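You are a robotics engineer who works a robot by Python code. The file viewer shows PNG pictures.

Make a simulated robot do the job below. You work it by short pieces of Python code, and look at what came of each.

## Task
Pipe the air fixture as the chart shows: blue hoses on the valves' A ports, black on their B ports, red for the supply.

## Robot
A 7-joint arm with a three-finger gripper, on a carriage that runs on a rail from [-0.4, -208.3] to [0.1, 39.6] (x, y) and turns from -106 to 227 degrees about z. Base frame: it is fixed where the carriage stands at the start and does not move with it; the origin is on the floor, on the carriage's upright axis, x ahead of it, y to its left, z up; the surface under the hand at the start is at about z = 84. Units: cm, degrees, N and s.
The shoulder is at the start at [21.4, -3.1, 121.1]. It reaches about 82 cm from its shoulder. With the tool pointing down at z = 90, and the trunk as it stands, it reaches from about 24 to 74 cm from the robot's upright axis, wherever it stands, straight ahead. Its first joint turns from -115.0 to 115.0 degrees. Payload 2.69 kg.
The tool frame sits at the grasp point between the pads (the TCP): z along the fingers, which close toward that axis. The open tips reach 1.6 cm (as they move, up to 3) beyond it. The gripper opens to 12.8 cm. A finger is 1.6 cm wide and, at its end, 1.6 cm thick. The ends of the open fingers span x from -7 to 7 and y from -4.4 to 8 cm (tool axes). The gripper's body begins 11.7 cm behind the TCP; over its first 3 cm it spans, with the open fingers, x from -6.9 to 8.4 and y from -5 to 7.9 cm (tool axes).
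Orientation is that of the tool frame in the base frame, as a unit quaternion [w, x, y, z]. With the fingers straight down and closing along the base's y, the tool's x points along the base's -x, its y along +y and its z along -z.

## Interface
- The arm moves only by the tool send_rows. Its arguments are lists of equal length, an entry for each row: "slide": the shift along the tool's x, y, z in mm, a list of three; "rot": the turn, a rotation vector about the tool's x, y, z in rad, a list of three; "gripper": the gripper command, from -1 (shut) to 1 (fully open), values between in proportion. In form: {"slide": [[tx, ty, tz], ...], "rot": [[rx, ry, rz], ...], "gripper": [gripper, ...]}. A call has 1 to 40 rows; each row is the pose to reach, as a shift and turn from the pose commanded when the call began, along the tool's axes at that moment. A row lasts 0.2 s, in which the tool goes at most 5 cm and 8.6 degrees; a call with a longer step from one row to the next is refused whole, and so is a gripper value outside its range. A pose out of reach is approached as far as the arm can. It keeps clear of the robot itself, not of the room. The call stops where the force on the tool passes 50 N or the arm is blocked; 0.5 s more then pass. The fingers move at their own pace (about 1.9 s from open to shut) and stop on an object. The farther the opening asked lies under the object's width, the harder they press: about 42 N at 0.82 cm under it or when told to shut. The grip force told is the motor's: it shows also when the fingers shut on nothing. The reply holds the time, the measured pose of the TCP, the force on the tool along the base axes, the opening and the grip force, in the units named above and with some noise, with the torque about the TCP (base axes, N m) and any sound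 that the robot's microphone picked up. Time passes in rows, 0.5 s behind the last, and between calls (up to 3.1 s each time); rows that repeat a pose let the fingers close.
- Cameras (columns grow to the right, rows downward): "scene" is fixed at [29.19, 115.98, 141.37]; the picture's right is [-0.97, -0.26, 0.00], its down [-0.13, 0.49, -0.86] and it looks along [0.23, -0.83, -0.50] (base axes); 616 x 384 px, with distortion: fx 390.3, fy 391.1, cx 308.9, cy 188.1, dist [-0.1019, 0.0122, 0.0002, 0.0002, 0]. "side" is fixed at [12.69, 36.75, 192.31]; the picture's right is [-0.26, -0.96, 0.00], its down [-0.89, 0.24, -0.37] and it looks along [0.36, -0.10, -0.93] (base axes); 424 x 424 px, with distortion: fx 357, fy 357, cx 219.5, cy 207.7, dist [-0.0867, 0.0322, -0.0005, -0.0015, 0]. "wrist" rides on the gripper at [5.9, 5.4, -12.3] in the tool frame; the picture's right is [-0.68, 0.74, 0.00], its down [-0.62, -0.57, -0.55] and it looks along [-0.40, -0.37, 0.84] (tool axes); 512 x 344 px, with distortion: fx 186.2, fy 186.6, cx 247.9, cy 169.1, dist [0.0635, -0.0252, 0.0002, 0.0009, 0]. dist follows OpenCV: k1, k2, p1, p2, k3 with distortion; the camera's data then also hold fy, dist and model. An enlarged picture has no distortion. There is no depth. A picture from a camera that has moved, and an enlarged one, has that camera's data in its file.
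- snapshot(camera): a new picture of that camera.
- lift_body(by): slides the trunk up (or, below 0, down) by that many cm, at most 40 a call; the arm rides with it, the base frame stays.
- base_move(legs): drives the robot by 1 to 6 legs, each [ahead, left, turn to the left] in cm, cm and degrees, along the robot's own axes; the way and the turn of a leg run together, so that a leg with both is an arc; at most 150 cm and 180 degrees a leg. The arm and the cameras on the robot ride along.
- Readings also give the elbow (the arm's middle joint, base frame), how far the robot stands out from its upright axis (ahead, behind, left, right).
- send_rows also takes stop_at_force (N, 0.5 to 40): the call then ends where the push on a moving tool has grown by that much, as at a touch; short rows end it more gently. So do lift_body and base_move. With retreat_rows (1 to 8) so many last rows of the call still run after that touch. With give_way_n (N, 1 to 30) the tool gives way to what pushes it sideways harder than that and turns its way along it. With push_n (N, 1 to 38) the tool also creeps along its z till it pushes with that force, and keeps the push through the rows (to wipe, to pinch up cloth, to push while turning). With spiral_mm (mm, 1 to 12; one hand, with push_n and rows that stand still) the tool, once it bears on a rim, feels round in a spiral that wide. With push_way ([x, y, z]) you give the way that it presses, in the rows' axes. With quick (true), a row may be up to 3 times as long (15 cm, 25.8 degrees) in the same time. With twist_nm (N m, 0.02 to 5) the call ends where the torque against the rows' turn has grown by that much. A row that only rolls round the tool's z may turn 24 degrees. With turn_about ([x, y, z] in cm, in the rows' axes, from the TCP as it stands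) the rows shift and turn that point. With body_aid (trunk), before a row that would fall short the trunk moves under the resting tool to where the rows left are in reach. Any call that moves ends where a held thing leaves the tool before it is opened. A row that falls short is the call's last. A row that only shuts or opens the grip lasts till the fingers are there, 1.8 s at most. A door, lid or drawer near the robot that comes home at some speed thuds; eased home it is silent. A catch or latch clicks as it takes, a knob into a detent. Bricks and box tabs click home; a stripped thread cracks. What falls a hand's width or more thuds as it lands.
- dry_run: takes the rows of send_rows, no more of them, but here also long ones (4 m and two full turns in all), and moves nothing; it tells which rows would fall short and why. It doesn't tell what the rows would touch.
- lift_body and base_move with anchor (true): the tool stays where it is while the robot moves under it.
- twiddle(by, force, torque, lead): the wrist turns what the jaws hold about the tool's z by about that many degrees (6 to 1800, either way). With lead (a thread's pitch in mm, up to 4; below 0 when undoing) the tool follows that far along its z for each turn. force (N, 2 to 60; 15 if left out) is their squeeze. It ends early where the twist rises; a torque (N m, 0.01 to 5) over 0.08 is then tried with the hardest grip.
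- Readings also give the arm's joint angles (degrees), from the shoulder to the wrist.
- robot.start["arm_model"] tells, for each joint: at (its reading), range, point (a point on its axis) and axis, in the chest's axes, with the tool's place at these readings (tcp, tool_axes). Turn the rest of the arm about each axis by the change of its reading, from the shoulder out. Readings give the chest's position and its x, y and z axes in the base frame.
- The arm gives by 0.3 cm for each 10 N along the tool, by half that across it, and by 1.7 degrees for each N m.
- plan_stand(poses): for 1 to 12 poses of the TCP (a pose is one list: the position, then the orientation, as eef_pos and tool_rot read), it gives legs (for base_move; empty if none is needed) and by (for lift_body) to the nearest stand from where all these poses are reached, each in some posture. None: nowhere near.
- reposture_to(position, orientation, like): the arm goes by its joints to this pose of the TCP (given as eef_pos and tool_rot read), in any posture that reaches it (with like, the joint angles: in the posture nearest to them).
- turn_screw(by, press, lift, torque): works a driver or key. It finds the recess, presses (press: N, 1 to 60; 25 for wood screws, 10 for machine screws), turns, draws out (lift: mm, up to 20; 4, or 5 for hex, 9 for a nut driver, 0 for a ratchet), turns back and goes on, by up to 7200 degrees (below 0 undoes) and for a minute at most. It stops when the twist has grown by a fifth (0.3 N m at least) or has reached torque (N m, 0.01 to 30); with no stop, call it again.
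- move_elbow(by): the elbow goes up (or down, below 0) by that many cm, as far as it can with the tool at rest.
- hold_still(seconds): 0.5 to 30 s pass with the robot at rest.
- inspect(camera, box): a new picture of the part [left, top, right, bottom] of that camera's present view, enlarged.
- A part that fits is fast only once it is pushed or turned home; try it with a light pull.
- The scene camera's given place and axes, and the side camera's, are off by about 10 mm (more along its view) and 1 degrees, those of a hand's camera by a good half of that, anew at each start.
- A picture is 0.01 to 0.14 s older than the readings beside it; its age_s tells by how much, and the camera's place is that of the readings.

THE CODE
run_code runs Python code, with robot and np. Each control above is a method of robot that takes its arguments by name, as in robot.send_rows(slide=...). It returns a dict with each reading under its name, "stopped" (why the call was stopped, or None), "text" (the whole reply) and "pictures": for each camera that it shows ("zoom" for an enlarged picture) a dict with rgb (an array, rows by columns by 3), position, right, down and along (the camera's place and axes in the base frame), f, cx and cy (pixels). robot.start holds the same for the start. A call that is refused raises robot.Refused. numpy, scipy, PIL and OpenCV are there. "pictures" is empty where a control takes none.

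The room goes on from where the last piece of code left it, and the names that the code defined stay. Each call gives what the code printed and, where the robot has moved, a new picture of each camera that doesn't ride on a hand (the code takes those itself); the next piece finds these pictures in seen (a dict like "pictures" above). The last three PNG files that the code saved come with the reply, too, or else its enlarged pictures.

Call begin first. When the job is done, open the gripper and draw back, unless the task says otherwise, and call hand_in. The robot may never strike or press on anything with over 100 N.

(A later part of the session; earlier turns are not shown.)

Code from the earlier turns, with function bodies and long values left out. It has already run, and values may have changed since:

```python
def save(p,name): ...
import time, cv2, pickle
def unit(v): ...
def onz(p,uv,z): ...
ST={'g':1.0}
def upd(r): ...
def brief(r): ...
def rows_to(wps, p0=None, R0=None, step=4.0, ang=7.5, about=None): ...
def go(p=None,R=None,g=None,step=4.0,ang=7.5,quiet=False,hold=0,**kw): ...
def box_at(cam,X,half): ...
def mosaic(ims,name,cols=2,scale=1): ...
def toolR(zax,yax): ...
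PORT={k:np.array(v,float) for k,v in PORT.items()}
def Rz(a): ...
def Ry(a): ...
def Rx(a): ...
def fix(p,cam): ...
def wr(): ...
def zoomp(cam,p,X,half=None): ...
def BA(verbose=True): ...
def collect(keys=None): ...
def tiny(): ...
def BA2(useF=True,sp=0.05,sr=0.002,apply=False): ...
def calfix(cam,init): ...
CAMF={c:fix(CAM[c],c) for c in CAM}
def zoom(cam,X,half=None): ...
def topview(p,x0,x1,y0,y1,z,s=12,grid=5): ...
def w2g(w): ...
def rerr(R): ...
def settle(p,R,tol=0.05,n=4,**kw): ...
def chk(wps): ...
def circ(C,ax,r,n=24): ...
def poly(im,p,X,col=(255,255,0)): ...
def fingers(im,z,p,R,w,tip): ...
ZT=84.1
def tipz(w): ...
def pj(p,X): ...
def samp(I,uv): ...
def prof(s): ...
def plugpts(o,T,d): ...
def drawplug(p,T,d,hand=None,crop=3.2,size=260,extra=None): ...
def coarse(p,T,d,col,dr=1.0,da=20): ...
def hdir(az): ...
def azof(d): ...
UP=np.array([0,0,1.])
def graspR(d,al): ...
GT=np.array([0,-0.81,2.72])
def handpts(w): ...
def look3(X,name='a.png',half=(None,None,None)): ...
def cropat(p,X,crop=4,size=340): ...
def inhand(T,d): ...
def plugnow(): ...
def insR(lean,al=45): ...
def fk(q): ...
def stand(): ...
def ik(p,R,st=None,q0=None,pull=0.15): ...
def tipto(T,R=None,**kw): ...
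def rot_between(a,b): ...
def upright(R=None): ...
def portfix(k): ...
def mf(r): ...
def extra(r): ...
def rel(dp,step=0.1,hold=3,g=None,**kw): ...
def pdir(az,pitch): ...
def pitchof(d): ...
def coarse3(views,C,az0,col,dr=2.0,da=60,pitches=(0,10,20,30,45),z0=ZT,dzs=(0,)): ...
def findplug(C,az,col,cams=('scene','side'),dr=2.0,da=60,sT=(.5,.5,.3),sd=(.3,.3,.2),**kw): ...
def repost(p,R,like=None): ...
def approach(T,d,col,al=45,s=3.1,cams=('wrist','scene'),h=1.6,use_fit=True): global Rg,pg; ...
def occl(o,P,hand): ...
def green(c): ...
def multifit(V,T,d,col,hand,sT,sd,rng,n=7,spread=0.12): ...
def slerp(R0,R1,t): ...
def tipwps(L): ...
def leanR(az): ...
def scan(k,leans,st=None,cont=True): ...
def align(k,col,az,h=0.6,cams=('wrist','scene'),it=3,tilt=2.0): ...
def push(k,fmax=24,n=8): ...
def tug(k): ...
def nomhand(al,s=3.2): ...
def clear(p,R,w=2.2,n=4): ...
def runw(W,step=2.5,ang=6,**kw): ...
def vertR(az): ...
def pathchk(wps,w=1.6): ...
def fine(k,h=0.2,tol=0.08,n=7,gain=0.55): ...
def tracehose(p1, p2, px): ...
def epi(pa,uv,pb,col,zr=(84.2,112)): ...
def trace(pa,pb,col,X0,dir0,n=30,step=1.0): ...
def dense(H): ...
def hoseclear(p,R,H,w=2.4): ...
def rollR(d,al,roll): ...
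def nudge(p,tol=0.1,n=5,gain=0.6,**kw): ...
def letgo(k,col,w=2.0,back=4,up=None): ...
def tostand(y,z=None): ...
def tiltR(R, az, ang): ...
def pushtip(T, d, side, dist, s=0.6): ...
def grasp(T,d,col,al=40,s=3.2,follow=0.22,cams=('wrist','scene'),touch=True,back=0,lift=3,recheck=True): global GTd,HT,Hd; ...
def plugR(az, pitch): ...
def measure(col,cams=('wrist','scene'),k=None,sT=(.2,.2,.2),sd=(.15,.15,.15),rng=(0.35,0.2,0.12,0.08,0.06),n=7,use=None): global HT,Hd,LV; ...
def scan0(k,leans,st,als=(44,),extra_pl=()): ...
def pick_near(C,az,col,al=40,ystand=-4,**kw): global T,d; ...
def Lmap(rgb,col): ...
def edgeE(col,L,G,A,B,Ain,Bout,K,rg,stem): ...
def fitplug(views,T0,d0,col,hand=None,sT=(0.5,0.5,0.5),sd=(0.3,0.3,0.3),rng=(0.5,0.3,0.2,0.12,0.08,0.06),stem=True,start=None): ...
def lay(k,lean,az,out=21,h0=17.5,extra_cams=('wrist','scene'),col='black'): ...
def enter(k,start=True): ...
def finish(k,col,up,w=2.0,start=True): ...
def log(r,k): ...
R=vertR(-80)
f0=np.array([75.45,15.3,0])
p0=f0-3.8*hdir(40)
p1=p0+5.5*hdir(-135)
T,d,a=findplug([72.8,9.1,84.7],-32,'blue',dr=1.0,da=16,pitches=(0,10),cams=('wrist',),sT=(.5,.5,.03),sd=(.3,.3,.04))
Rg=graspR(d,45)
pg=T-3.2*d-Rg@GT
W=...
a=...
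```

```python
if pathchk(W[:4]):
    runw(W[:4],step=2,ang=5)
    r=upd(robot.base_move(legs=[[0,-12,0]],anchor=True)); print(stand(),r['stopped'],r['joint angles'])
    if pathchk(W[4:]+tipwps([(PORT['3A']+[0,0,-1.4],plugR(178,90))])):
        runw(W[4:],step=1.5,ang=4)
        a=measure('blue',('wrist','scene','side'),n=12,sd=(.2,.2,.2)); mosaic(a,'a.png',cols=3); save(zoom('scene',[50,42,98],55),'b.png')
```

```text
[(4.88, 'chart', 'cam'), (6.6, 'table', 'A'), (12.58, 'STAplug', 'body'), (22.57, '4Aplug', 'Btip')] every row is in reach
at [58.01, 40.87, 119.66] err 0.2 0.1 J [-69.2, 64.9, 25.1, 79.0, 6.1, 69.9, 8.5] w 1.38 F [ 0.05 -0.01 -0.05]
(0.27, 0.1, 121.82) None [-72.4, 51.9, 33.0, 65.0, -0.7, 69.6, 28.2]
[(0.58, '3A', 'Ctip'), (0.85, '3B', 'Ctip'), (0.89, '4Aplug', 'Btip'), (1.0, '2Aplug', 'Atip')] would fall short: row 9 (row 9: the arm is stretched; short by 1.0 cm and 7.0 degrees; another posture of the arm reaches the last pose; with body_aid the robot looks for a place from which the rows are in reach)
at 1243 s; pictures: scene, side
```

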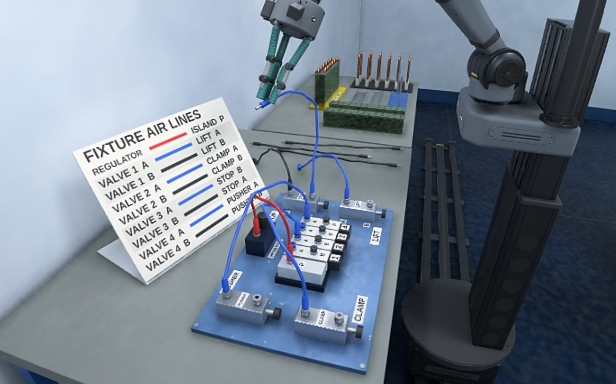

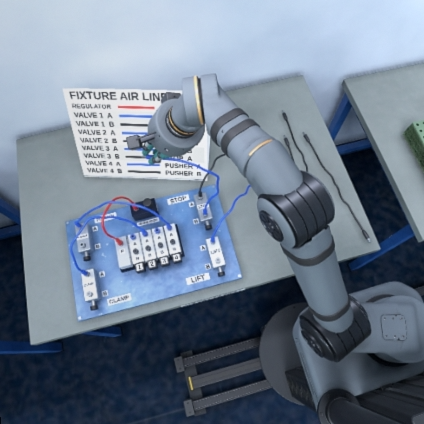

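```python
r=upd(robot.move_elbow(by=5)); print(r['joint angles'],r['stopped'])
W=tipwps([([49,44,114],plugR(120,35)),([45.5,46,108],plugR(165,70)),([46.5,46.8,99],plugR(178,90)),(PORT['3A']+[-0.5,0,4],plugR(178,90))])
if pathchk(W+tipwps([(PORT['3A']+[0,0,-1.4],plugR(178,90))])):
    runw(W,step=1.5,ang=4)
    a=measure('blue',('wrist','scene','side'),n=12,sd=(.2,.2,.2)); mosaic(a,'a.png',cols=3); save(zoom('scene',[50,42,98],55),'b.png')
```

```text
[-52.3, 25.7, 24.8, 79.1, 0.5, 60.6, 35.9] None
[(0.58, '3A', 'Ctip'), (0.85, '3B', 'Ctip'), (0.89, '4Aplug', 'Btip'), (1.0, '2Aplug', 'Atip')] every row is in reach
at [46.36, 46.65, 99.82] err 0.13 0.4 J [-50.4, -23.2, 46.0, 111.4, -98.4, 51.4, 49.0] w 1.39 F [-0.23 -0.13 -0.51]
plug [48.91 46.76 95.25] [-0.03  0.03 -1.  ] n [25, 24, 23] q 30.8 hand [0.06 1.57 4.99] [0.03 0.74 0.67]
at 1264 s; pictures: scene, side, a.png, b.png
```

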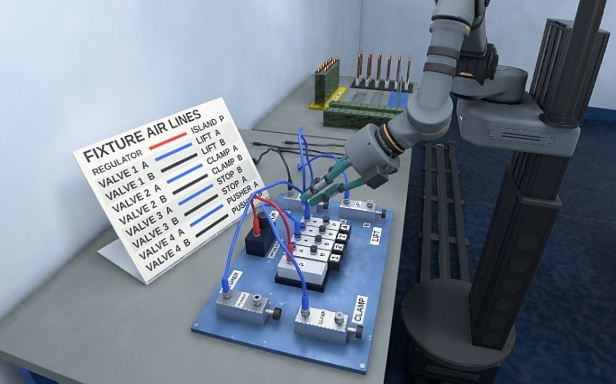

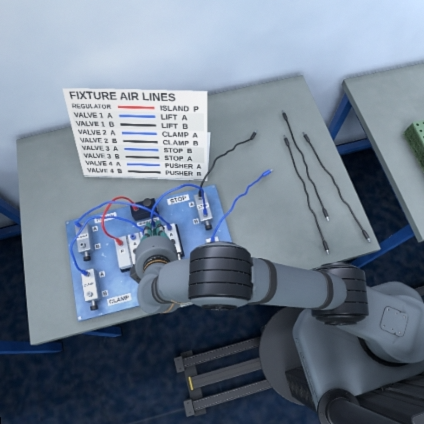

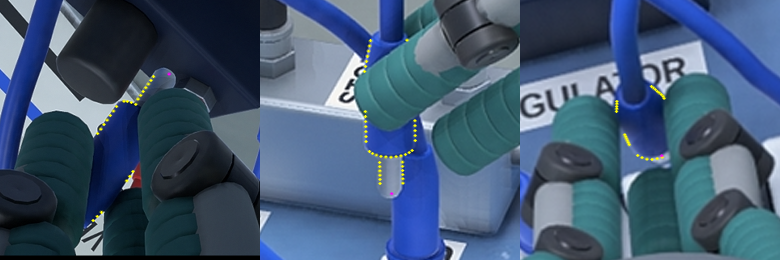

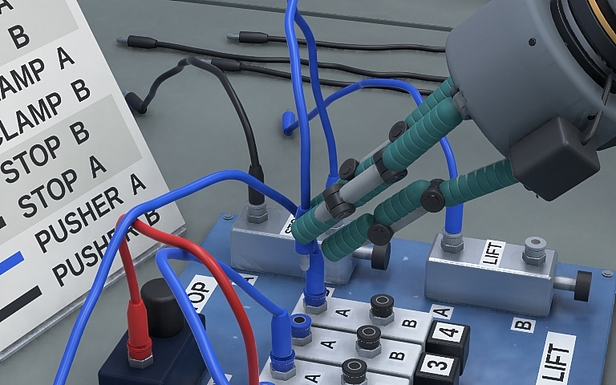

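```python
k='3A'; a=align(k,'blue',178,cams=('wrist','scene','side'),it=3); mosaic(a,'a.png',cols=3)
```

```text
plug [ 0.04 -0.08  0.72] [ 0.03 -0.03 -1.  ] n [28, 28, 26] q 37.8 hand [0.06 1.54 4.95] [0.05 0.73 0.69]  portseen [ 0.05 -0.1   0.03] s=0.84
plug [ 0.1  -0.02  0.59] [ 0.    0.02 -1.  ] n [24, 31, 20] q 32.8 hand [0.11 1.43 5.04] [0.04 0.73 0.68]  portseen [-0.05  0.12 -0.03] s=0.78
lean 178 alpha 47 [(0.7, '3A', 'Ctip'), (0.74, '3B', 'Ctip'), (0.92, '4Aplug', 'Btip'), (1.05, '2Aplug', 'Atip')] F [-0.3  -0.03  0.25]
at 1277 s; pictures: scene, side, a.png
```

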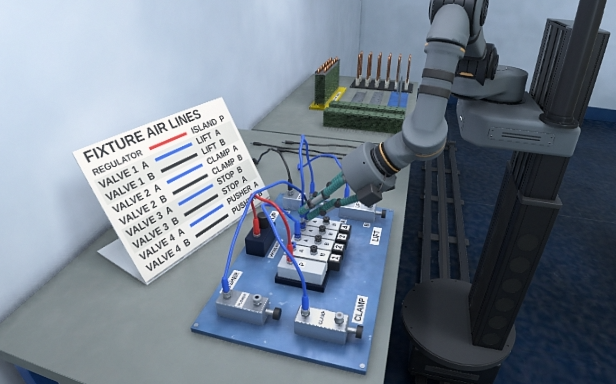

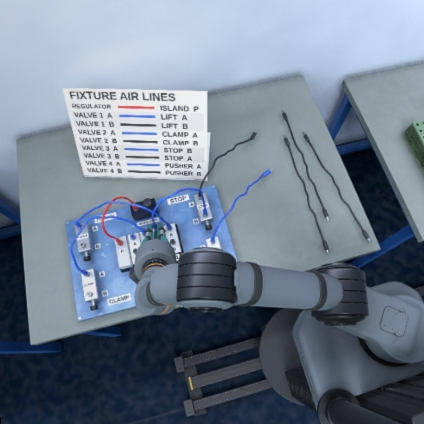

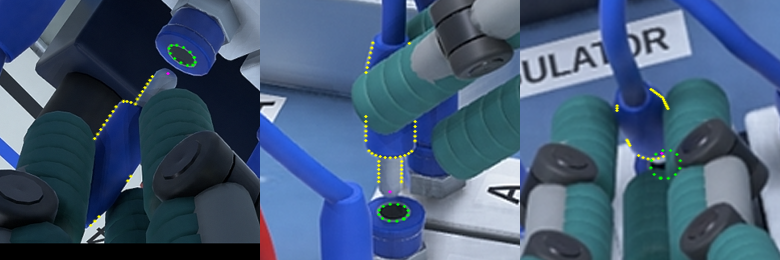

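```python
ok=finish(k,'blue',[-3,0,14]); print(ok)
if ok:
    r=go([42,40,121],vertR(165),g=w2g(2.35),quiet=True); r=go([44,20,121],vertR(60),quiet=True)
    tostand(14,123)
    repost([52,2,118],vertR(-40),ik([52,2,118],vertR(-40),q0=[0,0,10,100,-20,70,120])[0])
    r=go([58,0,100],vertR(-60),quiet=True)
    C=onz(CAMF['side'],(267,173),84.7); print(C)
    T,d,a=findplug(C,-45,'blue',dr=1.4,da=32,pitches=(0,10,20),cams=('wrist','scene')); mosaic(a,'a.png',cols=3)
    Rg=graspR(d,46); pg=T-3.2*d-Rg@GT; print(clear(pg,Rg,2.4,3),ik(pg,Rg))
```

```text
fine 6 [-0.05  0.02  0.29] [0.25 0.43 0.  ]
tip [ 0.13 -0.04  0.05] F [-0.   0.1 -0.1] w 1.46 
tip [-0.   -0.12 -0.33] F [1.7 0.1 1.6] w 1.46 
tip [ 0.08 -0.08 -0.38] F [2.7 0.4 3.8] w 1.46 
tip [ 0.07 -0.03 -0.63] F [ 1.4 -1.3  3.7] w 1.46 
tip [ 0.09 -0.19 -0.87] F [2.8 0.1 6.8] w 1.46 
tip [-0.04 -0.12 -0.86] F [-0.2 -1.2 11. ] w 1.46 
tip [-0.02 -0.06 -0.89] F [ 2.8 -0.6 15. ] w 1.46 
tip [-0.06 -0.04 -1.34] F [ 2.  -0.3 12.6] w 1.46 heard: snap
tip [-0.02 -0.05 -1.39] F [-0.9 -1.6 -6.2] w 1.42 
holds
open F [0.09 0.09 0.24] back F [-0.07 -0.26  0.05] 
up F [ 0.17 -0.25 -0.54] 
True
stand (13.95, -0.3, 122.83) [ 43.92  33.72 122.25]
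pos [ 52.19   1.96 118.05] F [ 0.5 -0.3  0.3] T [-0.01 -0.01  0.01] w 2.41 gf 0.1 stop None J [  7.8   9.9  10.8  98.7 -24.   83.5  88.2]
[61.64  7.66 84.7 ]
found [62.48  5.24 84.88] az -73.3 pitch -5.9 score 0.70 {'n': [62, 38], 'rms': 0.019, 'q': 54.5, 'off': array([0., 0., 0.])}
[(1.35, 'table', 'A'), (3.63, 'STAplug', 'body'), (4.86, 'STBplug', 'body')] (array([-34.98,  23.01,  74.84,  93.42, 110.48, -58.24,  90.19]), 2.9330628863975906e-14)
at 1326 s; pictures: scene, side, a.png
```

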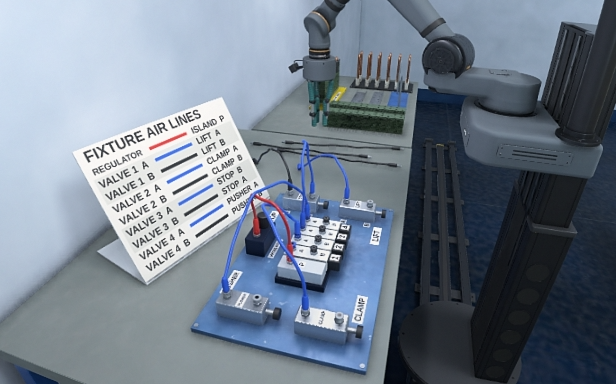

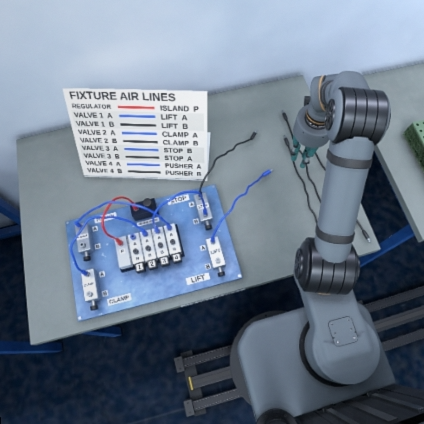

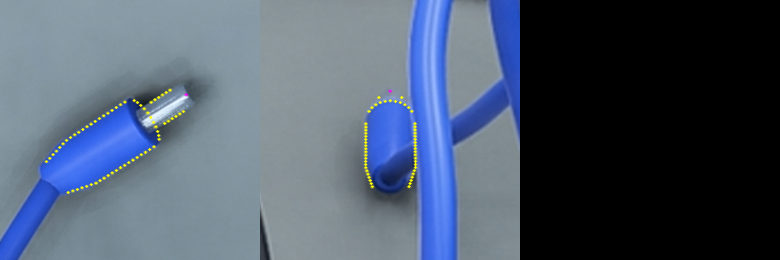

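```python
T,d,a=findplug([61.9,7.7,84.7],-73,'blue',dr=1.0,da=16,pitches=(0,),cams=('wrist',),sT=(.5,.5,.03),sd=(.3,.3,.03))
Rg=graspR(d,48); pg=T-3.2*d-Rg@GT; print(clear(pg,Rg,2.4,3))
W=[(pg+[0,-3,14],slerp(ST['R'],Rg,0.7)),(pg+[0,-1,7],Rg)]
if pathchk(W+[(pg,Rg)],2.4):
    runw(W,step=2.5); a+=grasp(T,d,'blue',al=48,cams=('wrist',))
mosaic(a,'a.png',cols=5,scale=0.8)
```

```text
found [62.47  5.21 84.7 ] az -74.0 pitch 0.0 score 0.96 {'n': [62], 'rms': 0.011, 'q': 39.7, 'off': array([0., 0., 0.])}
[(1.98, 'table', 'A'), (6.76, 'STAplug', 'body'), (7.94, 'chart', 'cam')]
[(1.98, 'table', 'A'), (6.76, 'STAplug', 'body'), (7.94, 'chart', 'cam'), (23.22, 'plate', 'Btip')] every row is in reach
at [61.33, 8.48, 94.37] err 0.13 0.4 J [-89.3, 92.6, 74.3, 48.3, -68.7, 63.5, 173.6] w 2.41 F [-0.08 -0.08 -0.18]
recheck moved 0.10 az -74->-73 {'n': [46], 'rms': 0.017, 'q': 25.2, 'off': array([-0.,  0., -0.])}
touch [0.04 0.02 0.11] True
closed w 1.43 F [0.31 0.99 1.15] 
lifted w 1.3 F [ 0.11 -0.07  0.6 ] 
plug [62.46  5.37 87.73] [ 0.25 -0.97  0.01] n [16] q 9.4 hand [-0.08  1.63  4.68] [-0.04  0.76  0.65]
at 1342 s; pictures: scene, side, a.png
```

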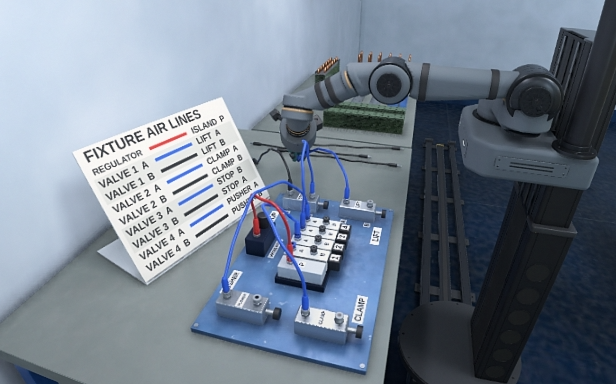

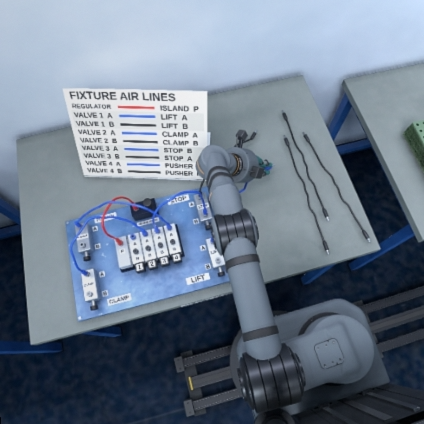

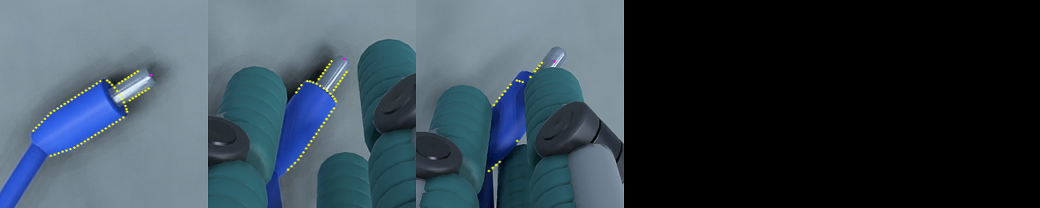

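```python
W=tipwps([([61,8,98],plugR(-70,0)),([53,17,112],plugR(-55,0)),([52,29,119],plugR(-5,0)),([47,42,118],plugR(70,10))])
if pathchk(W):
    runw(W,step=2,ang=5)
    if abs(ST['r']['joint angles'][1])>30: r=upd(robot.move_elbow(by=5)); print(r['joint angles'],r['stopped'])
    a=measure('blue',n=12,sT=(.4,.4,.4),sd=(.15,.15,.15),rng=(0.5,0.3,0.15,0.1,0.06))
    r=upd(robot.base_move(legs=[[0,-4,0]],anchor=True)); print(stand(),r['stopped'],r['joint angles'])
    W=tipwps([([44,50,113],plugR(128,38)),([44.5,53.5,105],plugR(168,75)),([46,54.2,99],plugR(180,90)),(PORT['1A']+[-0.5,0,4],plugR(180,90))])
    if pathchk(W+tipwps([(PORT['1A']+[0,0,-1.4],plugR(180,90))])):
        runw(W,step=1.5,ang=4)
        a+=measure('blue',('wrist','scene','side'),n=12); save(zoom('scene',[48,46,98],58),'b.png')
    mosaic(a,'a.png',cols=5,scale=0.8)
```

```text
[(6.83, 'table', 'B'), (9.41, 'chart', 'cam'), (9.62, 'STAplug', 'body'), (16.28, 'STBplug', 'body')] would fall short: row 4 (row 4: the arm would meet the robot's body; short by 2.0 cm and 2.0 degrees; another posture of the arm reaches the last pose; with body_aid the robot looks for a place from which the rows are in reach)
at 1344 s; pictures: scene, side
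```

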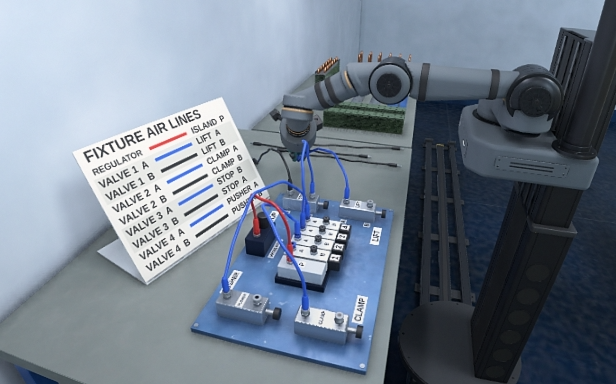

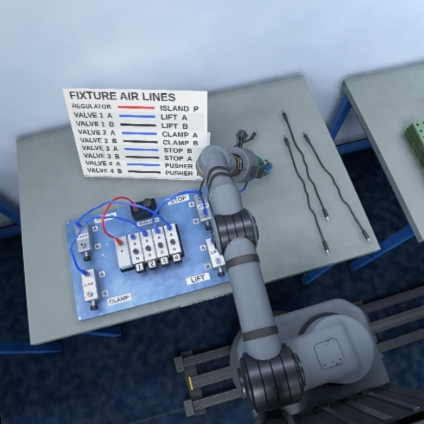

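```python
def unfold(lim=30):
    for i in range(3):
        J=ST['r']['joint angles']
        if abs(J[1])<lim: break
        r=upd(robot.move_elbow(by=4)); print('elbow',r['joint angles'],r['stopped'])
        if abs(r['joint angles'][1]-J[1])<3: break
def piece(L,step=2,ang=5,unf=True):
    for T_,R_ in L:
        W=tipwps([(T_,R_)])
        rows=rows_to([(W[0][0],W[0][1],0)],step=3,ang=6)
        if len(rows['slide'])>40: rows=rows_to([(W[0][0],W[0][1],0)],step=6,ang=12)
        t=robot.dry_run(**rows)['text']
        if 'every row' not in t and unf:
            unfold(15); t=robot.dry_run(**rows_to([(W[0][0],W[0][1],0)],step=3,ang=6))['text']
        if 'every row' not in t: print('CANNOT',T_,t[:200]); return False
        r=go(*W[0],step=step,ang=ang,quiet=True)
        if r['stopped']: return False
    r=rel([0,0,0],hold=2); print('at tip',plugnow()[0],'J',r['joint angles'],'w',r['width'],'F',mf(r)); return True
ok=piece([([62,7,93],plugR(-68,0)),([61,10,102],plugR(-45,0))])
if ok:
    unfold()
    ok=piece([([54,18,112],plugR(-35,0)),([52,29,119],plugR(5,0)),([47,42,118],plugR(70,10))])
if ok:
    unfold(); a=measure('blue',n=12,sT=(.4,.4,.4),sd=(.15,.15,.15),rng=(0.5,0.3,0.15,0.1,0.06)); mosaic(a,'a.png')
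```

```text
elbow [-100.8, 102.7, 69.2, 53.1, -66.0, 57.9, 170.0] None
elbow [-99.2, 101.1, 67.5, 56.1, -66.6, 56.9, 171.7] None
CANNOT [61, 10, 102] would fall short: row 3 (row 3: the arm would meet the robot's body; short by 1.9 cm and 5.0 degrees; another posture of the arm reaches the last pose; with body_aid the robot looks for a place from w
at 1350 s; pictures: scene, side
```

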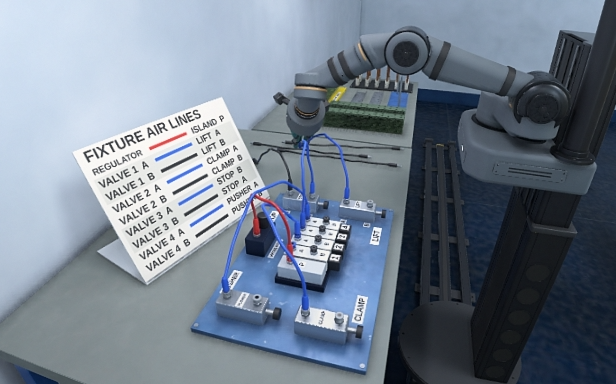

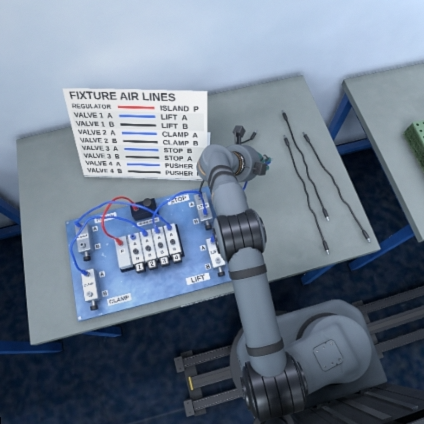

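```python
r=upd(robot.base_move(legs=[[0,14,0]],anchor=True)); brief(r); print(stand())
unfold()
ok=piece([([61,10,102],plugR(-45,0))])
if ok:
    unfold()
    ok=piece([([54,18,112],plugR(-30,0)),([53,29,119],plugR(10,0))])
tiny()
```

```text
pos [60.33 10.82 95.47] F [-0.1  0.4 -0.2] T [ 0.    0.01 -0.02] w 1.3 gf 42.0 stop None J [-89.6 108.4  67.6  56.  -62.8  43.8 162.6]
(27.95, -0.2, 118.78)
elbow [-84.7, 104.0, 64.6, 63.5, -66.7, 40.3, 169.3] None
elbow [-84.0, 103.3, 64.9, 64.3, -67.9, 39.6, 171.1] None
at tip [ 60.98  10.05 101.9 ] J [-91.9, 116.4, 44.4, 85.5, -53.6, 18.5, 147.1] w 1.3 F [ 0.31  0.13 -0.01]
elbow [-81.0, 107.1, 39.7, 95.4, -68.8, 14.1, 164.0] None
elbow [-77.8, 104.2, 38.6, 98.3, -76.4, 13.1, 172.0] None
at tip [ 52.84  28.85 118.86] J [-41.6, 89.1, -14.4, 127.2, 28.1, 62.5, -10.1] w 1.3 F [0.03 0.21 0.16]
at 1370 s; pictures: scene, side, t.png
```

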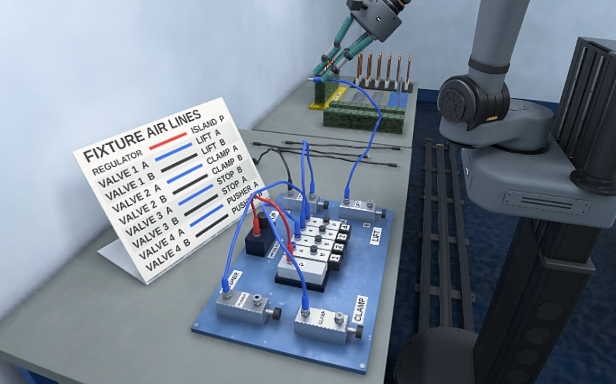

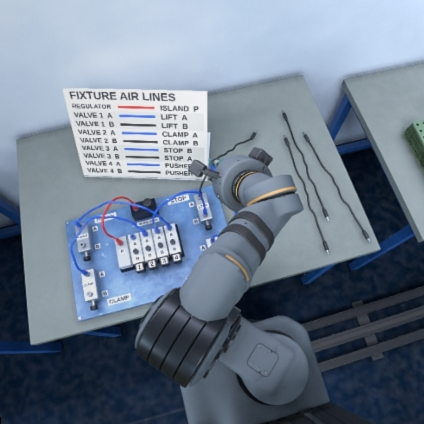

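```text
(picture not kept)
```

```python
r=upd(robot.base_move(legs=[[0,-20,0]],anchor=True)); print(stand(),r['stopped'],r['joint angles'])
ok=piece([([48,42,118],plugR(70,10))]); unfold(); print(stand())
a=measure('blue',n=12,sT=(.4,.4,.4),sd=(.15,.15,.15),rng=(0.5,0.3,0.15,0.1,0.06))
L=[([44,50,113],plugR(128,38)),([44.5,53.5,105],plugR(168,75)),([46,54.2,99],plugR(180,90)),(PORT['1A']+[-0.5,0,4],plugR(180,90))]
if ok and pathchk(tipwps(L+[(PORT['1A']+[0,0,-1.4],plugR(180,90))])):
    piece(L,step=1.5,ang=4)
    a+=measure('blue',('wrist','scene','side'),n=12); save(zoom('scene',[48,46,98],58),'b.png')
mosaic(a,'a.png',cols=5,scale=0.8)
```

```text
(7.62, 0.0, 119.51) None [-76.9, 73.9, -10.3, 123.7, 6.1, 30.9, 62.5]
at tip [ 47.87  41.79 118.02] J [-61.8, 55.8, 4.1, 101.2, 10.1, 76.2, -8.3] w 1.3 F [0.19 0.15 0.01]
elbow [-48.4, 37.1, -1.1, 107.5, 11.0, 71.7, -2.5] None
elbow [-48.4, 37.2, -1.0, 107.5, 11.1, 71.8, -2.7] None
(7.62, 0.0, 119.56)
plug [ 48.07  41.99 117.79] [ 0.34  0.92 -0.2 ] n [9, 49] q 30.0 hand [-0.19  1.72  5.  ] [-0.04  0.73  0.68] 
[(0.75, '1A', 'Ctip'), (0.87, '2Aplug', 'Btip'), (0.88, '1B', 'Ctip'), (1.4, 'Pplug', 'Atip')] every row is in reach
at tip [48.84 54.22 95.23] J [-61.1, -8.6, 42.8, 110.4, -95.3, 52.2, 35.8] w 1.3 F [-0.08 -0.3  -0.12]
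plug [48.77 54.04 95.21] [-0.03 -0.02 -1.  ] n [25, 29, 24] q 44.8 hand [-0.01  1.78  4.96] [-0.02  0.75  0.66]
at 1403 s; pictures: scene, side, b.png, a.png
```

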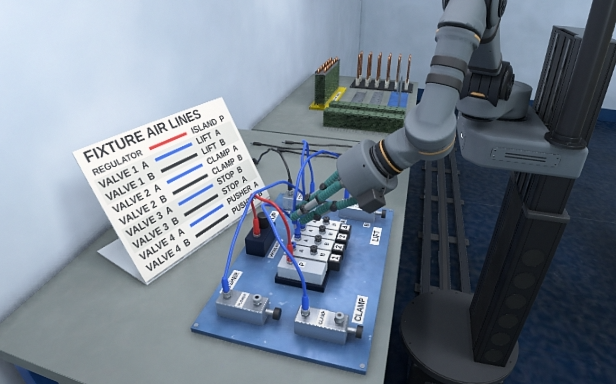

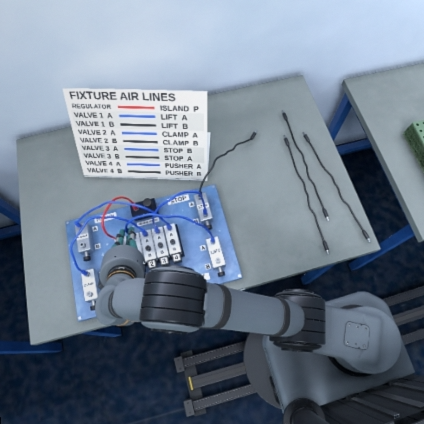

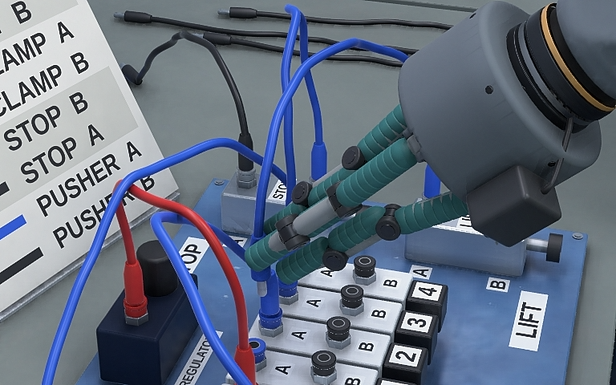

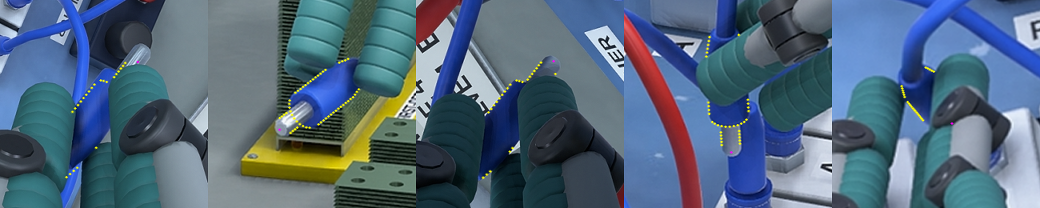

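```python
k='1A'; a=align(k,'blue',180,cams=('wrist','scene','side'),it=3); mosaic(a,'a.png',cols=3)
```

```text
plug [0.11 0.06 0.51] [ 0.01 -0.   -1.  ] n [24, 23, 19] q 35.9 hand [-0.08  1.79  5.1 ] [-0.02  0.75  0.66]  portseen [-0.07  0.05 -0.09] s=0.75
plug [-0.01  0.28  0.68] [-0.    0.01 -1.  ] n [20, 24, 19] q 32.7 hand [-0.07  1.71  5.13] [-0.02  0.75  0.66]  portseen [-0.1   0.13 -0.09] s=0.75
plug [-0.19  0.07  0.56] [-0.   -0.01 -1.  ] n [27, 26, 22] q 40.1 hand [-0.05  1.71  5.11] [-0.01  0.75  0.66]  portseen [-0.04 -0.   -0.06] s=0.76
lean 180 alpha 49 [(0.72, '1B', 'Ctip'), (1.01, '1A', 'Ctip'), (1.07, '2Aplug', 'Btip'), (1.19, 'Pplug', 'Atip')] F [0.29 0.36 0.05]
at 1423 s; pictures: scene, side, a.png
```

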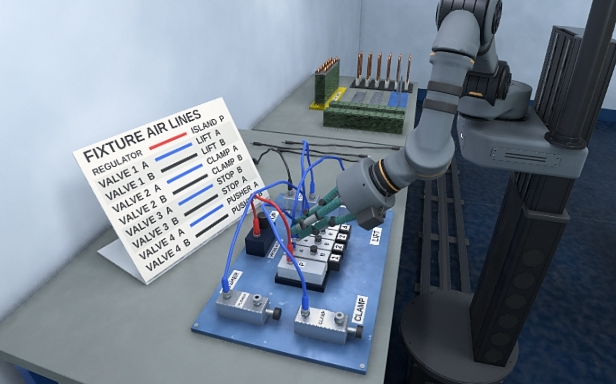

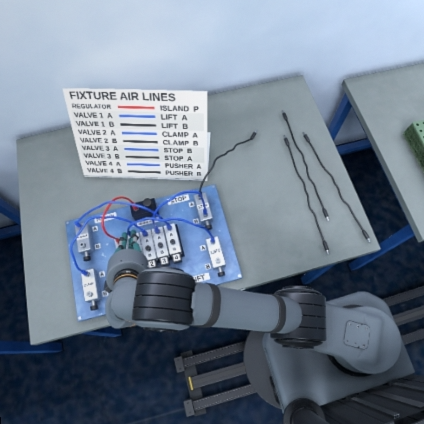

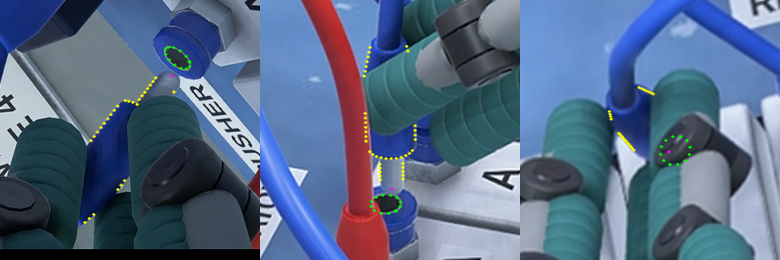

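```python
ok=finish(k,'blue',[-4,0,14]); print(ok)
if ok:
    r=go([36,48,116],toolR(pdir(0,75),hdir(130)),g=1,hold=5,quiet=True)
    w=wr(); zw=zoomp('wrist',w,[48,46,98],125); zs2=zoom('scene',[48,46,98],70)
    mosaic([zw,zs2],'a.png')
```

```text
fine 6 [-0.06 -0.05  0.1 ] [ 0.22 -0.22  0.2 ]
tip [ 0.04 -0.05 -0.22] F [ 0.2 -0.   0.5] w 1.3 
tip [ 0.13 -0.07 -0.45] F [0.3 0.5 2.2] w 1.3 
tip [ 0.06 -0.03 -0.5 ] F [1.9 0.7 5.8] w 1.34 
tip [-0.05 -0.06 -0.81] F [2.6 0.8 5.9] w 1.34 
tip [ 0.12 -0.16 -0.94] F [ 1.1 -0.1  8.7] w 1.34 
tip [ 0.02 -0.05 -0.95] F [ 1.2 -0.7 12.4] w 1.34 
tip [ 0.08 -0.13 -1.37] F [-0.1  0.5 11.3] w 1.34 heard: snap
tip [ 0.03 -0.02 -1.45] F [ 1.  -0.4 13.3] w 1.34 
tip [-0.04 -0.15 -1.38] F [ 1.6  0.2 -7.8] w 1.34 
holds
open F [ 0.18  0.09 -0.37] back F [-0.06  0.03  0.27] 
up F [-0.29 -0.22 -0.34] 
True
at 1466 s; pictures: scene, side, a.png
```

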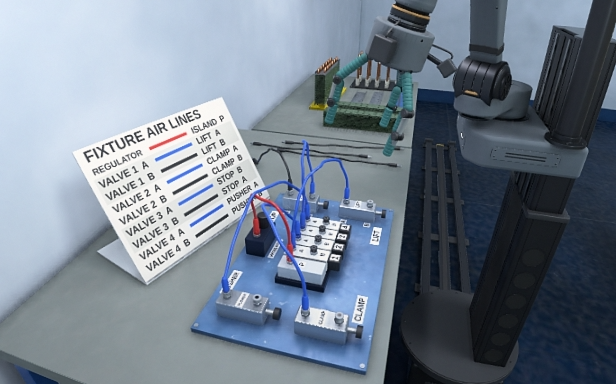

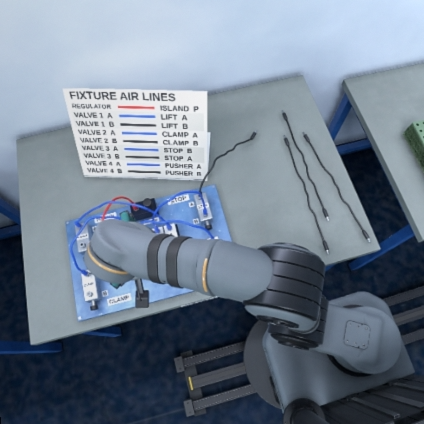

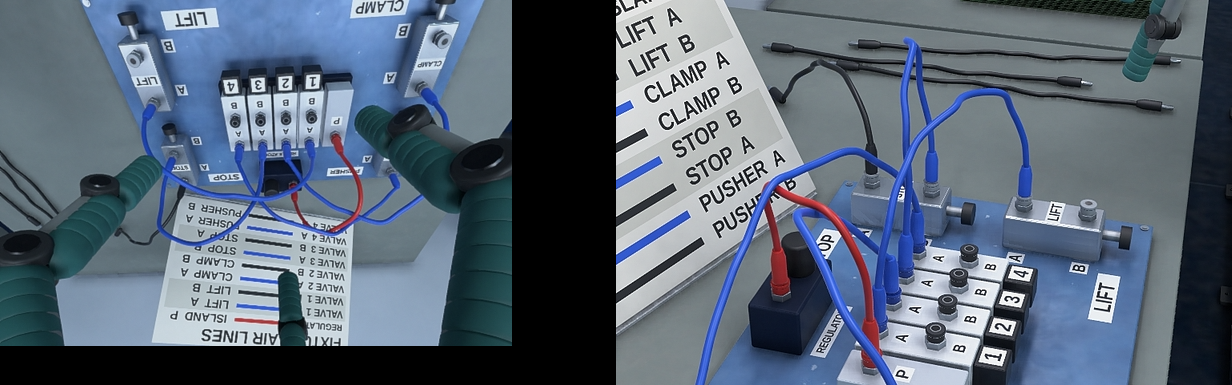

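```python
def trace(views,col,X0,dir0,end=None,n=40,step=1.0):
    Ls=[cv2.GaussianBlur(Lmap(p['rgb'],col),(0,0),1.2) for p in views]; rs=np.random.RandomState(0)
    beams=[(0.,[np.array(X0,float)],unit(dir0))]
    for i in range(n):
        new=[]
        for s,P,dd in beams:
            D=dd+rs.randn(120,3)*0.25; D/=np.linalg.norm(D,axis=1)[:,None]; X=P[-1]+D[:,None,:]*step*np.array([0.5,1])[None,:,None]
            sc=sum(samp(L,pj(p,X)).mean(1) for p,L in zip(views,Ls))/len(views)+2.0*(D@dd-1)
            if end is not None: sc=sc-0.5*np.maximum(0,np.linalg.norm(X[:,1]-end,axis=1)-(n-1-i)*step*0.97)
            for j in np.argsort(-sc)[:6]: new.append((s+sc[j],P+[X[j,1]],D[j]))
        new.sort(key=lambda b:-b[0]); beams=[]
        for b in new:
            if all(np.linalg.norm(b[1][-1]-c[1][-1])>0.25 for c in beams): beams.append(b)
            if len(beams)>=40: break
    return np.array(beams[0][1]),beams[0][0]/n
zw=zoomp('wrist',w,[48,50,98],165); zs2=zoom('scene',[49,52,96],85); HOSE={}
ia=zw['rgb'].copy(); ib=zs2['rgb'].copy()
for a_,b_,col,n in (('LIA','1A','blue',36),('STB','3A','blue',36),('CLA','2A','blue',36),('PUA','4A','blue',36),('P','REG','red',27)):
    H,sc=trace([zw,zs2],col,PORT[a_]+[0,0,3],UP,PORT[b_]+[0,0,3],n); HOSE[a_]=H; print(a_,round(sc,2),H[::4].round(0).astype(int).tolist()); poly(ia,zw,H); poly(ib,zs2,H)
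mosaic([ia,ib],'a.png')
```

```text
LIA 0.44 [[42, 32, 93], [43, 32, 97], [43, 34, 101], [44, 37, 103], [45, 41, 105], [46, 44, 105], [47, 48, 105], [46, 51, 102], [47, 54, 99], [48, 54, 96]]
STB 0.29 [[51, 32, 93], [52, 32, 97], [52, 32, 101], [53, 33, 105], [52, 37, 107], [51, 40, 108], [49, 43, 107], [48, 46, 104], [47, 47, 100], [48, 47, 96]]
CLA -0.76 [[42, 70, 93], [43, 70, 97], [44, 69, 101], [47, 70, 104], [49, 68, 107], [51, 65, 107], [51, 62, 105], [52, 59, 103], [53, 56, 101], [51, 53, 98]]
PUA -1.05 [[57, 70, 93], [56, 69, 97], [55, 69, 101], [54, 66, 104], [54, 63, 105], [55, 59, 105], [54, 55, 104], [54, 51, 103], [53, 47, 102], [52, 44, 99]]
P 0.16 [[49, 58, 94], [48, 59, 98], [49, 60, 102], [52, 59, 104], [56, 57, 104], [56, 54, 101], [57, 51, 99]]
at 1466 s; pictures: a.png
```

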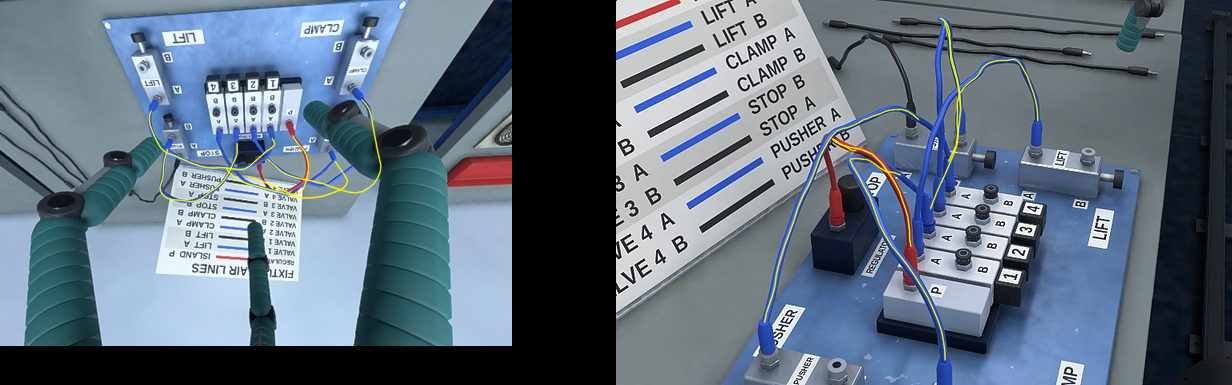

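```python
r=go([40,36,120],vertR(160),g=w2g(2.35),quiet=True)
pick_near([32.4,-2.1,84.7],180,'black',al=40,ystand=-3,fcams=('scene','side'))
if ST['g']==-1:
    ok=piece([([34,-1,98],ST['R']),([40,4,112],slerp(ST['R'],vertR(170),0.5)),([42,12,117],vertR(140)),([38,19,114],leanR(100))])
    unfold(40); a=measure('black'); save(zoom('scene',[42,12,98],70),'b.png')
```

```text
stand (-3.04, 0.0, 123.02) [ 40.21  25.64 123.42]
found [29.96 -2.16 84.74] az 178.9 pitch 0.1 score 0.86 {'n': [59, 67], 'rms': 0.014, 'q': 72.2, 'off': array([0., 0., 0.])}
[(1.56, 'table', 'A'), (22.5, 'plate', 'box'), (25.49, 'LI', 'box'), (25.73, 'chart', 'body')] every row is in reach
at [34.74, -2.11, 92.13] err 0.14 0.2 J [4.3, -6.7, 63.8, 107.3, -15.7, 68.9, -108.3] w 2.45 F [-0.04  0.01  0.16]
recheck moved 0.09 az 179->179 {'n': [31, 48], 'rms': 0.015, 'q': 37.0, 'off': array([ 0.05, -0.01, -0.03])}
touch [ 0.09 -0.03  0.32] True
closed w 1.37 F [0.66 0.45 1.  ] 
lifted w 1.34 F [0.28 0.15 0.31] 
plug [29.93 -2.16 87.66] [-1.    0.   -0.01] n [20, 47] q 32.8 hand [-0.07  1.42  5.34] [0.01 0.64 0.77] 
at tip [ 38.16  18.99 113.99] J [-52.9, -3.7, 19.6, 99.7, -62.3, 111.8, 17.7] w 1.34 F [-0.03 -0.28  0.17]
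plug [ 38.09  19.06 113.9 ] [-0.    0.03 -1.  ] n [27, 13] q 16.4 hand [-0.01  1.54  5.36] [0.   0.66 0.75]
at 1503 s; pictures: scene, side, a.png, b.png
```

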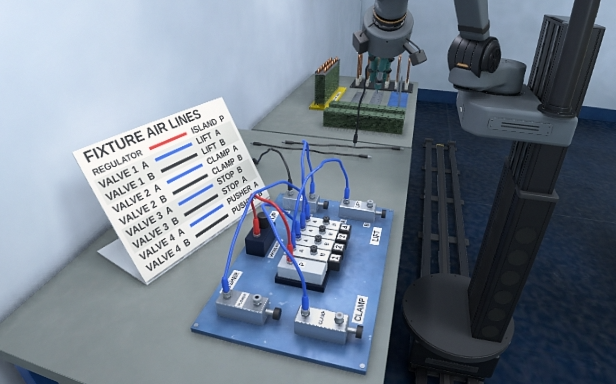

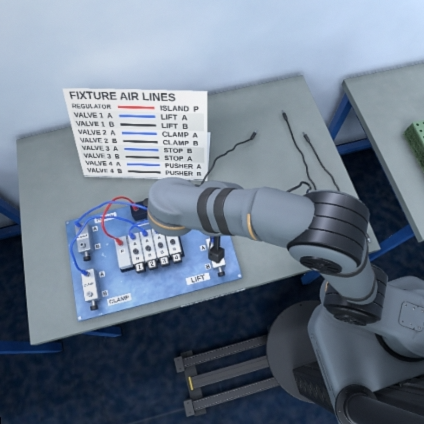

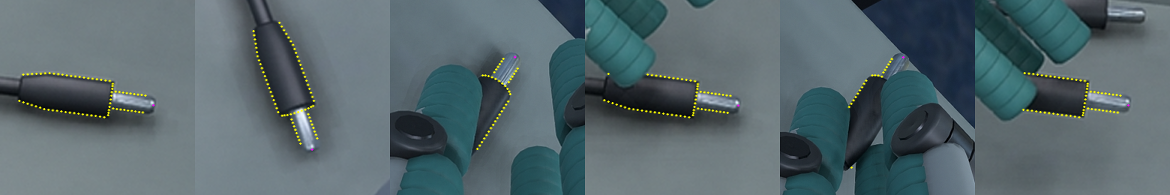

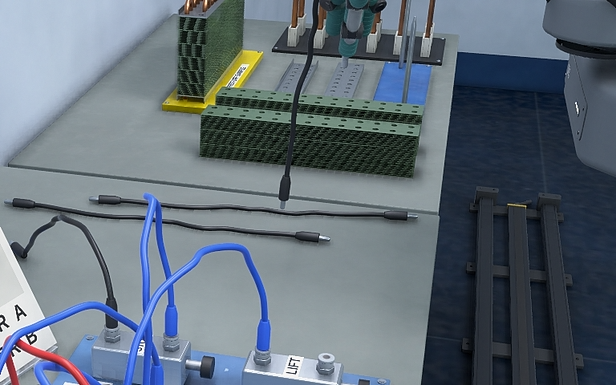

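```python
k='4B'
L=[([34,20,108],leanR(100)),([34.5,23,105],leanR(100)),([36,30,101],leanR(102)),([38.5,38,97.5],leanR(110)),([42,42.5,95],leanR(125)),(PORT[k]+[0,0,2.4],leanR(130))]
Wt=tipwps(L+[(PORT[k]+[0,0,-1.4],leanR(130))]); print([hoseclear(p,R,HOSE['LIA'],1.4) for p,R in Wt])
if pathchk(Wt):
    piece(L,step=1.2,ang=3)
    a=align(k,'black',130,cams=('wrist','scene','side'),it=2); mosaic(a,'a.png',cols=3)
```

```text
[(9, ''), (9, ''), (7.16, 'A'), (4.39, 'A'), (4.58, 'A'), (3.52, 'A'), (3.71, 'A')]
[(1.04, '3B', 'Ctip'), (1.07, '4B', 'Ctip'), (1.82, 'isl', 'Ctip'), (2.5, '4Aplug', 'Atip')] every row is in reach
at tip [44.7  42.84 93.59] J [-63.2, -5.9, 75.9, 40.0, -68.9, 106.3, 4.9] w 1.34 F [-0.03 -0.36  0.01]
plug [0.03 0.01 0.82] [ 0.01  0.   -1.  ] n [22, 28, 21] q 39.6 hand [-0.11  1.41  5.28] [-0.    0.66  0.75]  portseen [ 0.01 -0.    0.01] s=0.93
lean 130 alpha 41 [(0.98, '4B', 'Ctip'), (1.09, '3B', 'Ctip'), (1.72, 'isl', 'Ctip'), (2.49, '4Aplug', 'Atip')] F [-0.37  0.37 -0.44]
at 1525 s; pictures: scene, side, a.png
```

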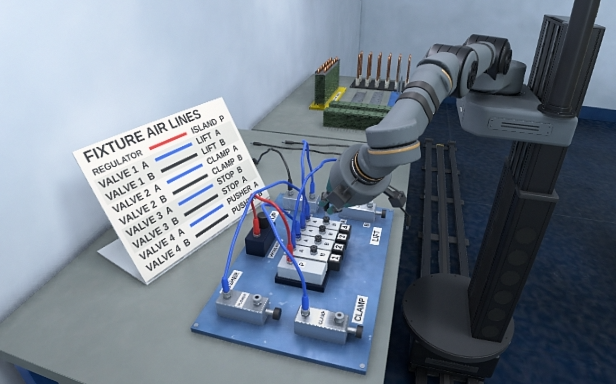

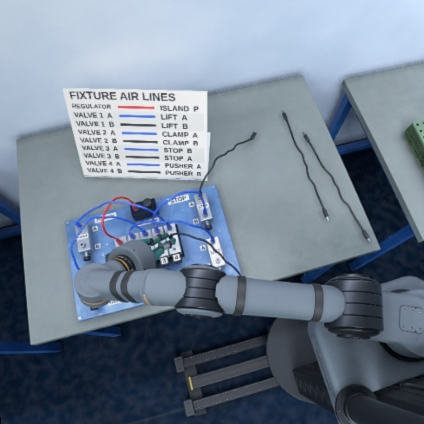

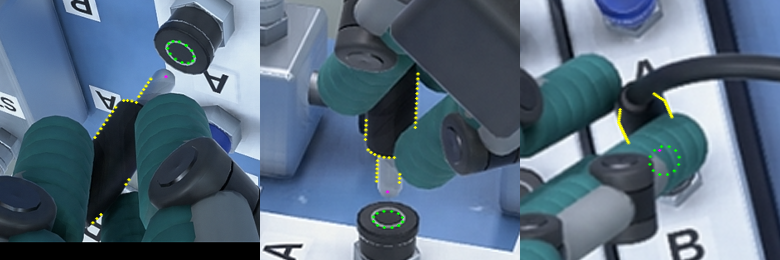

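```python
mosaic([zoom('scene',[33,20,86],40),zoom('side',[34,22,86],40)],'a.png')
```

```text
at 1527 s; pictures: a.png
```

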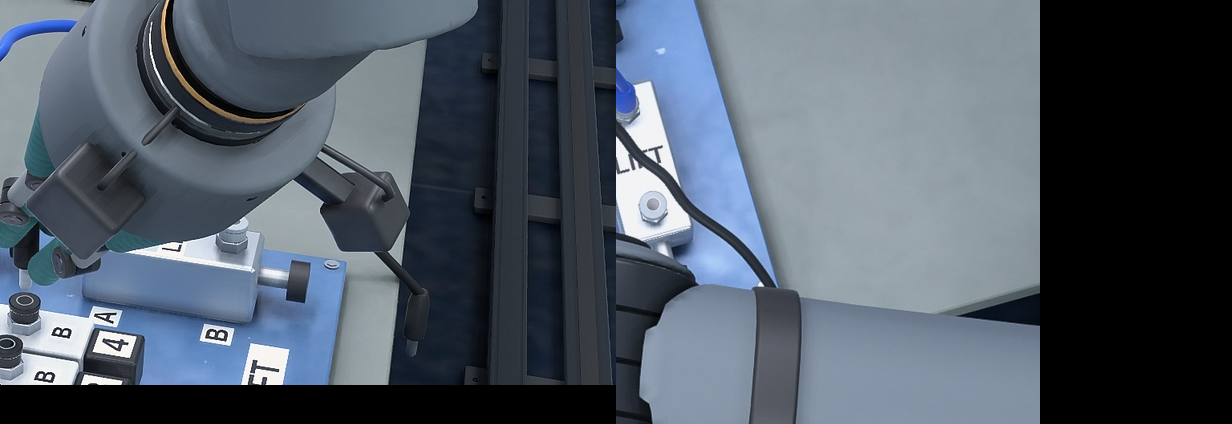

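```python
piece([([42,42,97],leanR(130)),([37,38,106],leanR(130)),([36,32,116],leanR(130)),([38,24,116],leanR(130))],step=1.5,ang=3)
r=upd(robot.hold_still(seconds=2))
save(zoom('scene',[38,18,100],80),'a.png')
```

```text
at tip [ 37.93  24.09 115.96] J [-54.5, -18.2, 12.0, 107.6, -66.6, 104.2, 10.0] w 1.34 F [ 0.07  0.37 -0.33]
at 1542 s; pictures: scene, side, a.png
```

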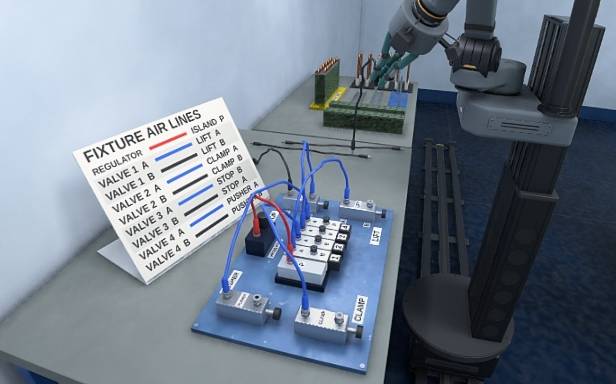

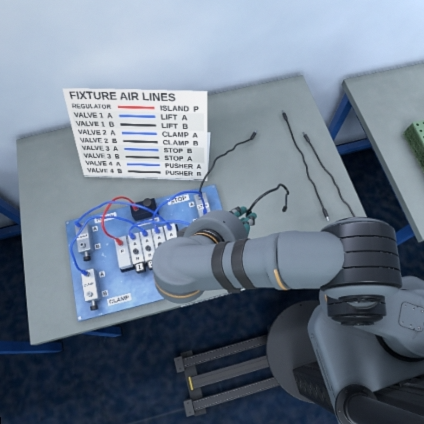

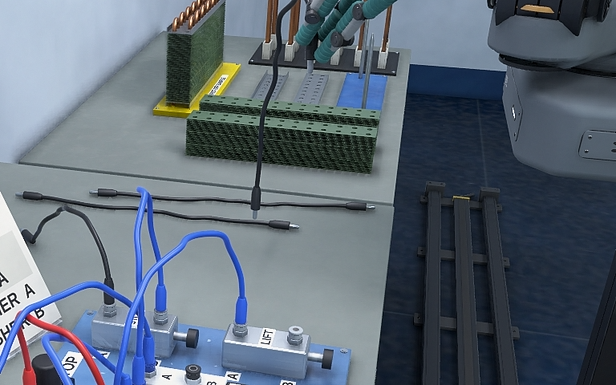

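```python
ims=[]
for L in ([([37,21,108.5],leanR(140)),([37.5,25,105],leanR(140))],[([38.5,31,101],leanR(142))],[([40,38,97.5],leanR(145))],[([43,42.5,95],leanR(148))]):
    if not piece(L,step=1.0,ang=3): break
    z=zoom('side',[40,22,90],60); ims.append(cv2.resize(z['rgb'],(300,300)))
    z=zoom('scene',[40,20,92],45); ims.append(cv2.resize(z['rgb'],(480,300))[:,90:390])
mosaic(ims[0::2]+ims[1::2],'a.png',cols=4)
```

```text
at tip [ 37.79  24.89 104.92] J [-52.6, -24.7, 21.6, 125.0, -61.3, 73.8, 35.3] w 1.34 F [ 0.12 -0.35 -0.06]
at tip [ 38.45  30.87 101.24] J [-54.8, -23.3, 34.1, 113.1, -62.0, 72.5, 36.3] w 1.34 F [ 0.03  0.31 -0.42]
at tip [40.   38.19 97.4 ] J [-58.0, -19.8, 48.0, 94.5, -63.8, 75.4, 29.8] w 1.34 F [-0.01  0.22 -0.26]
at tip [42.9  42.27 94.98] J [-58.7, -16.5, 56.3, 81.7, -65.3, 75.8, 23.7] w 1.34 F [ 0.19  0.38 -0.29]
at 1564 s; pictures: scene, side, a.png
```

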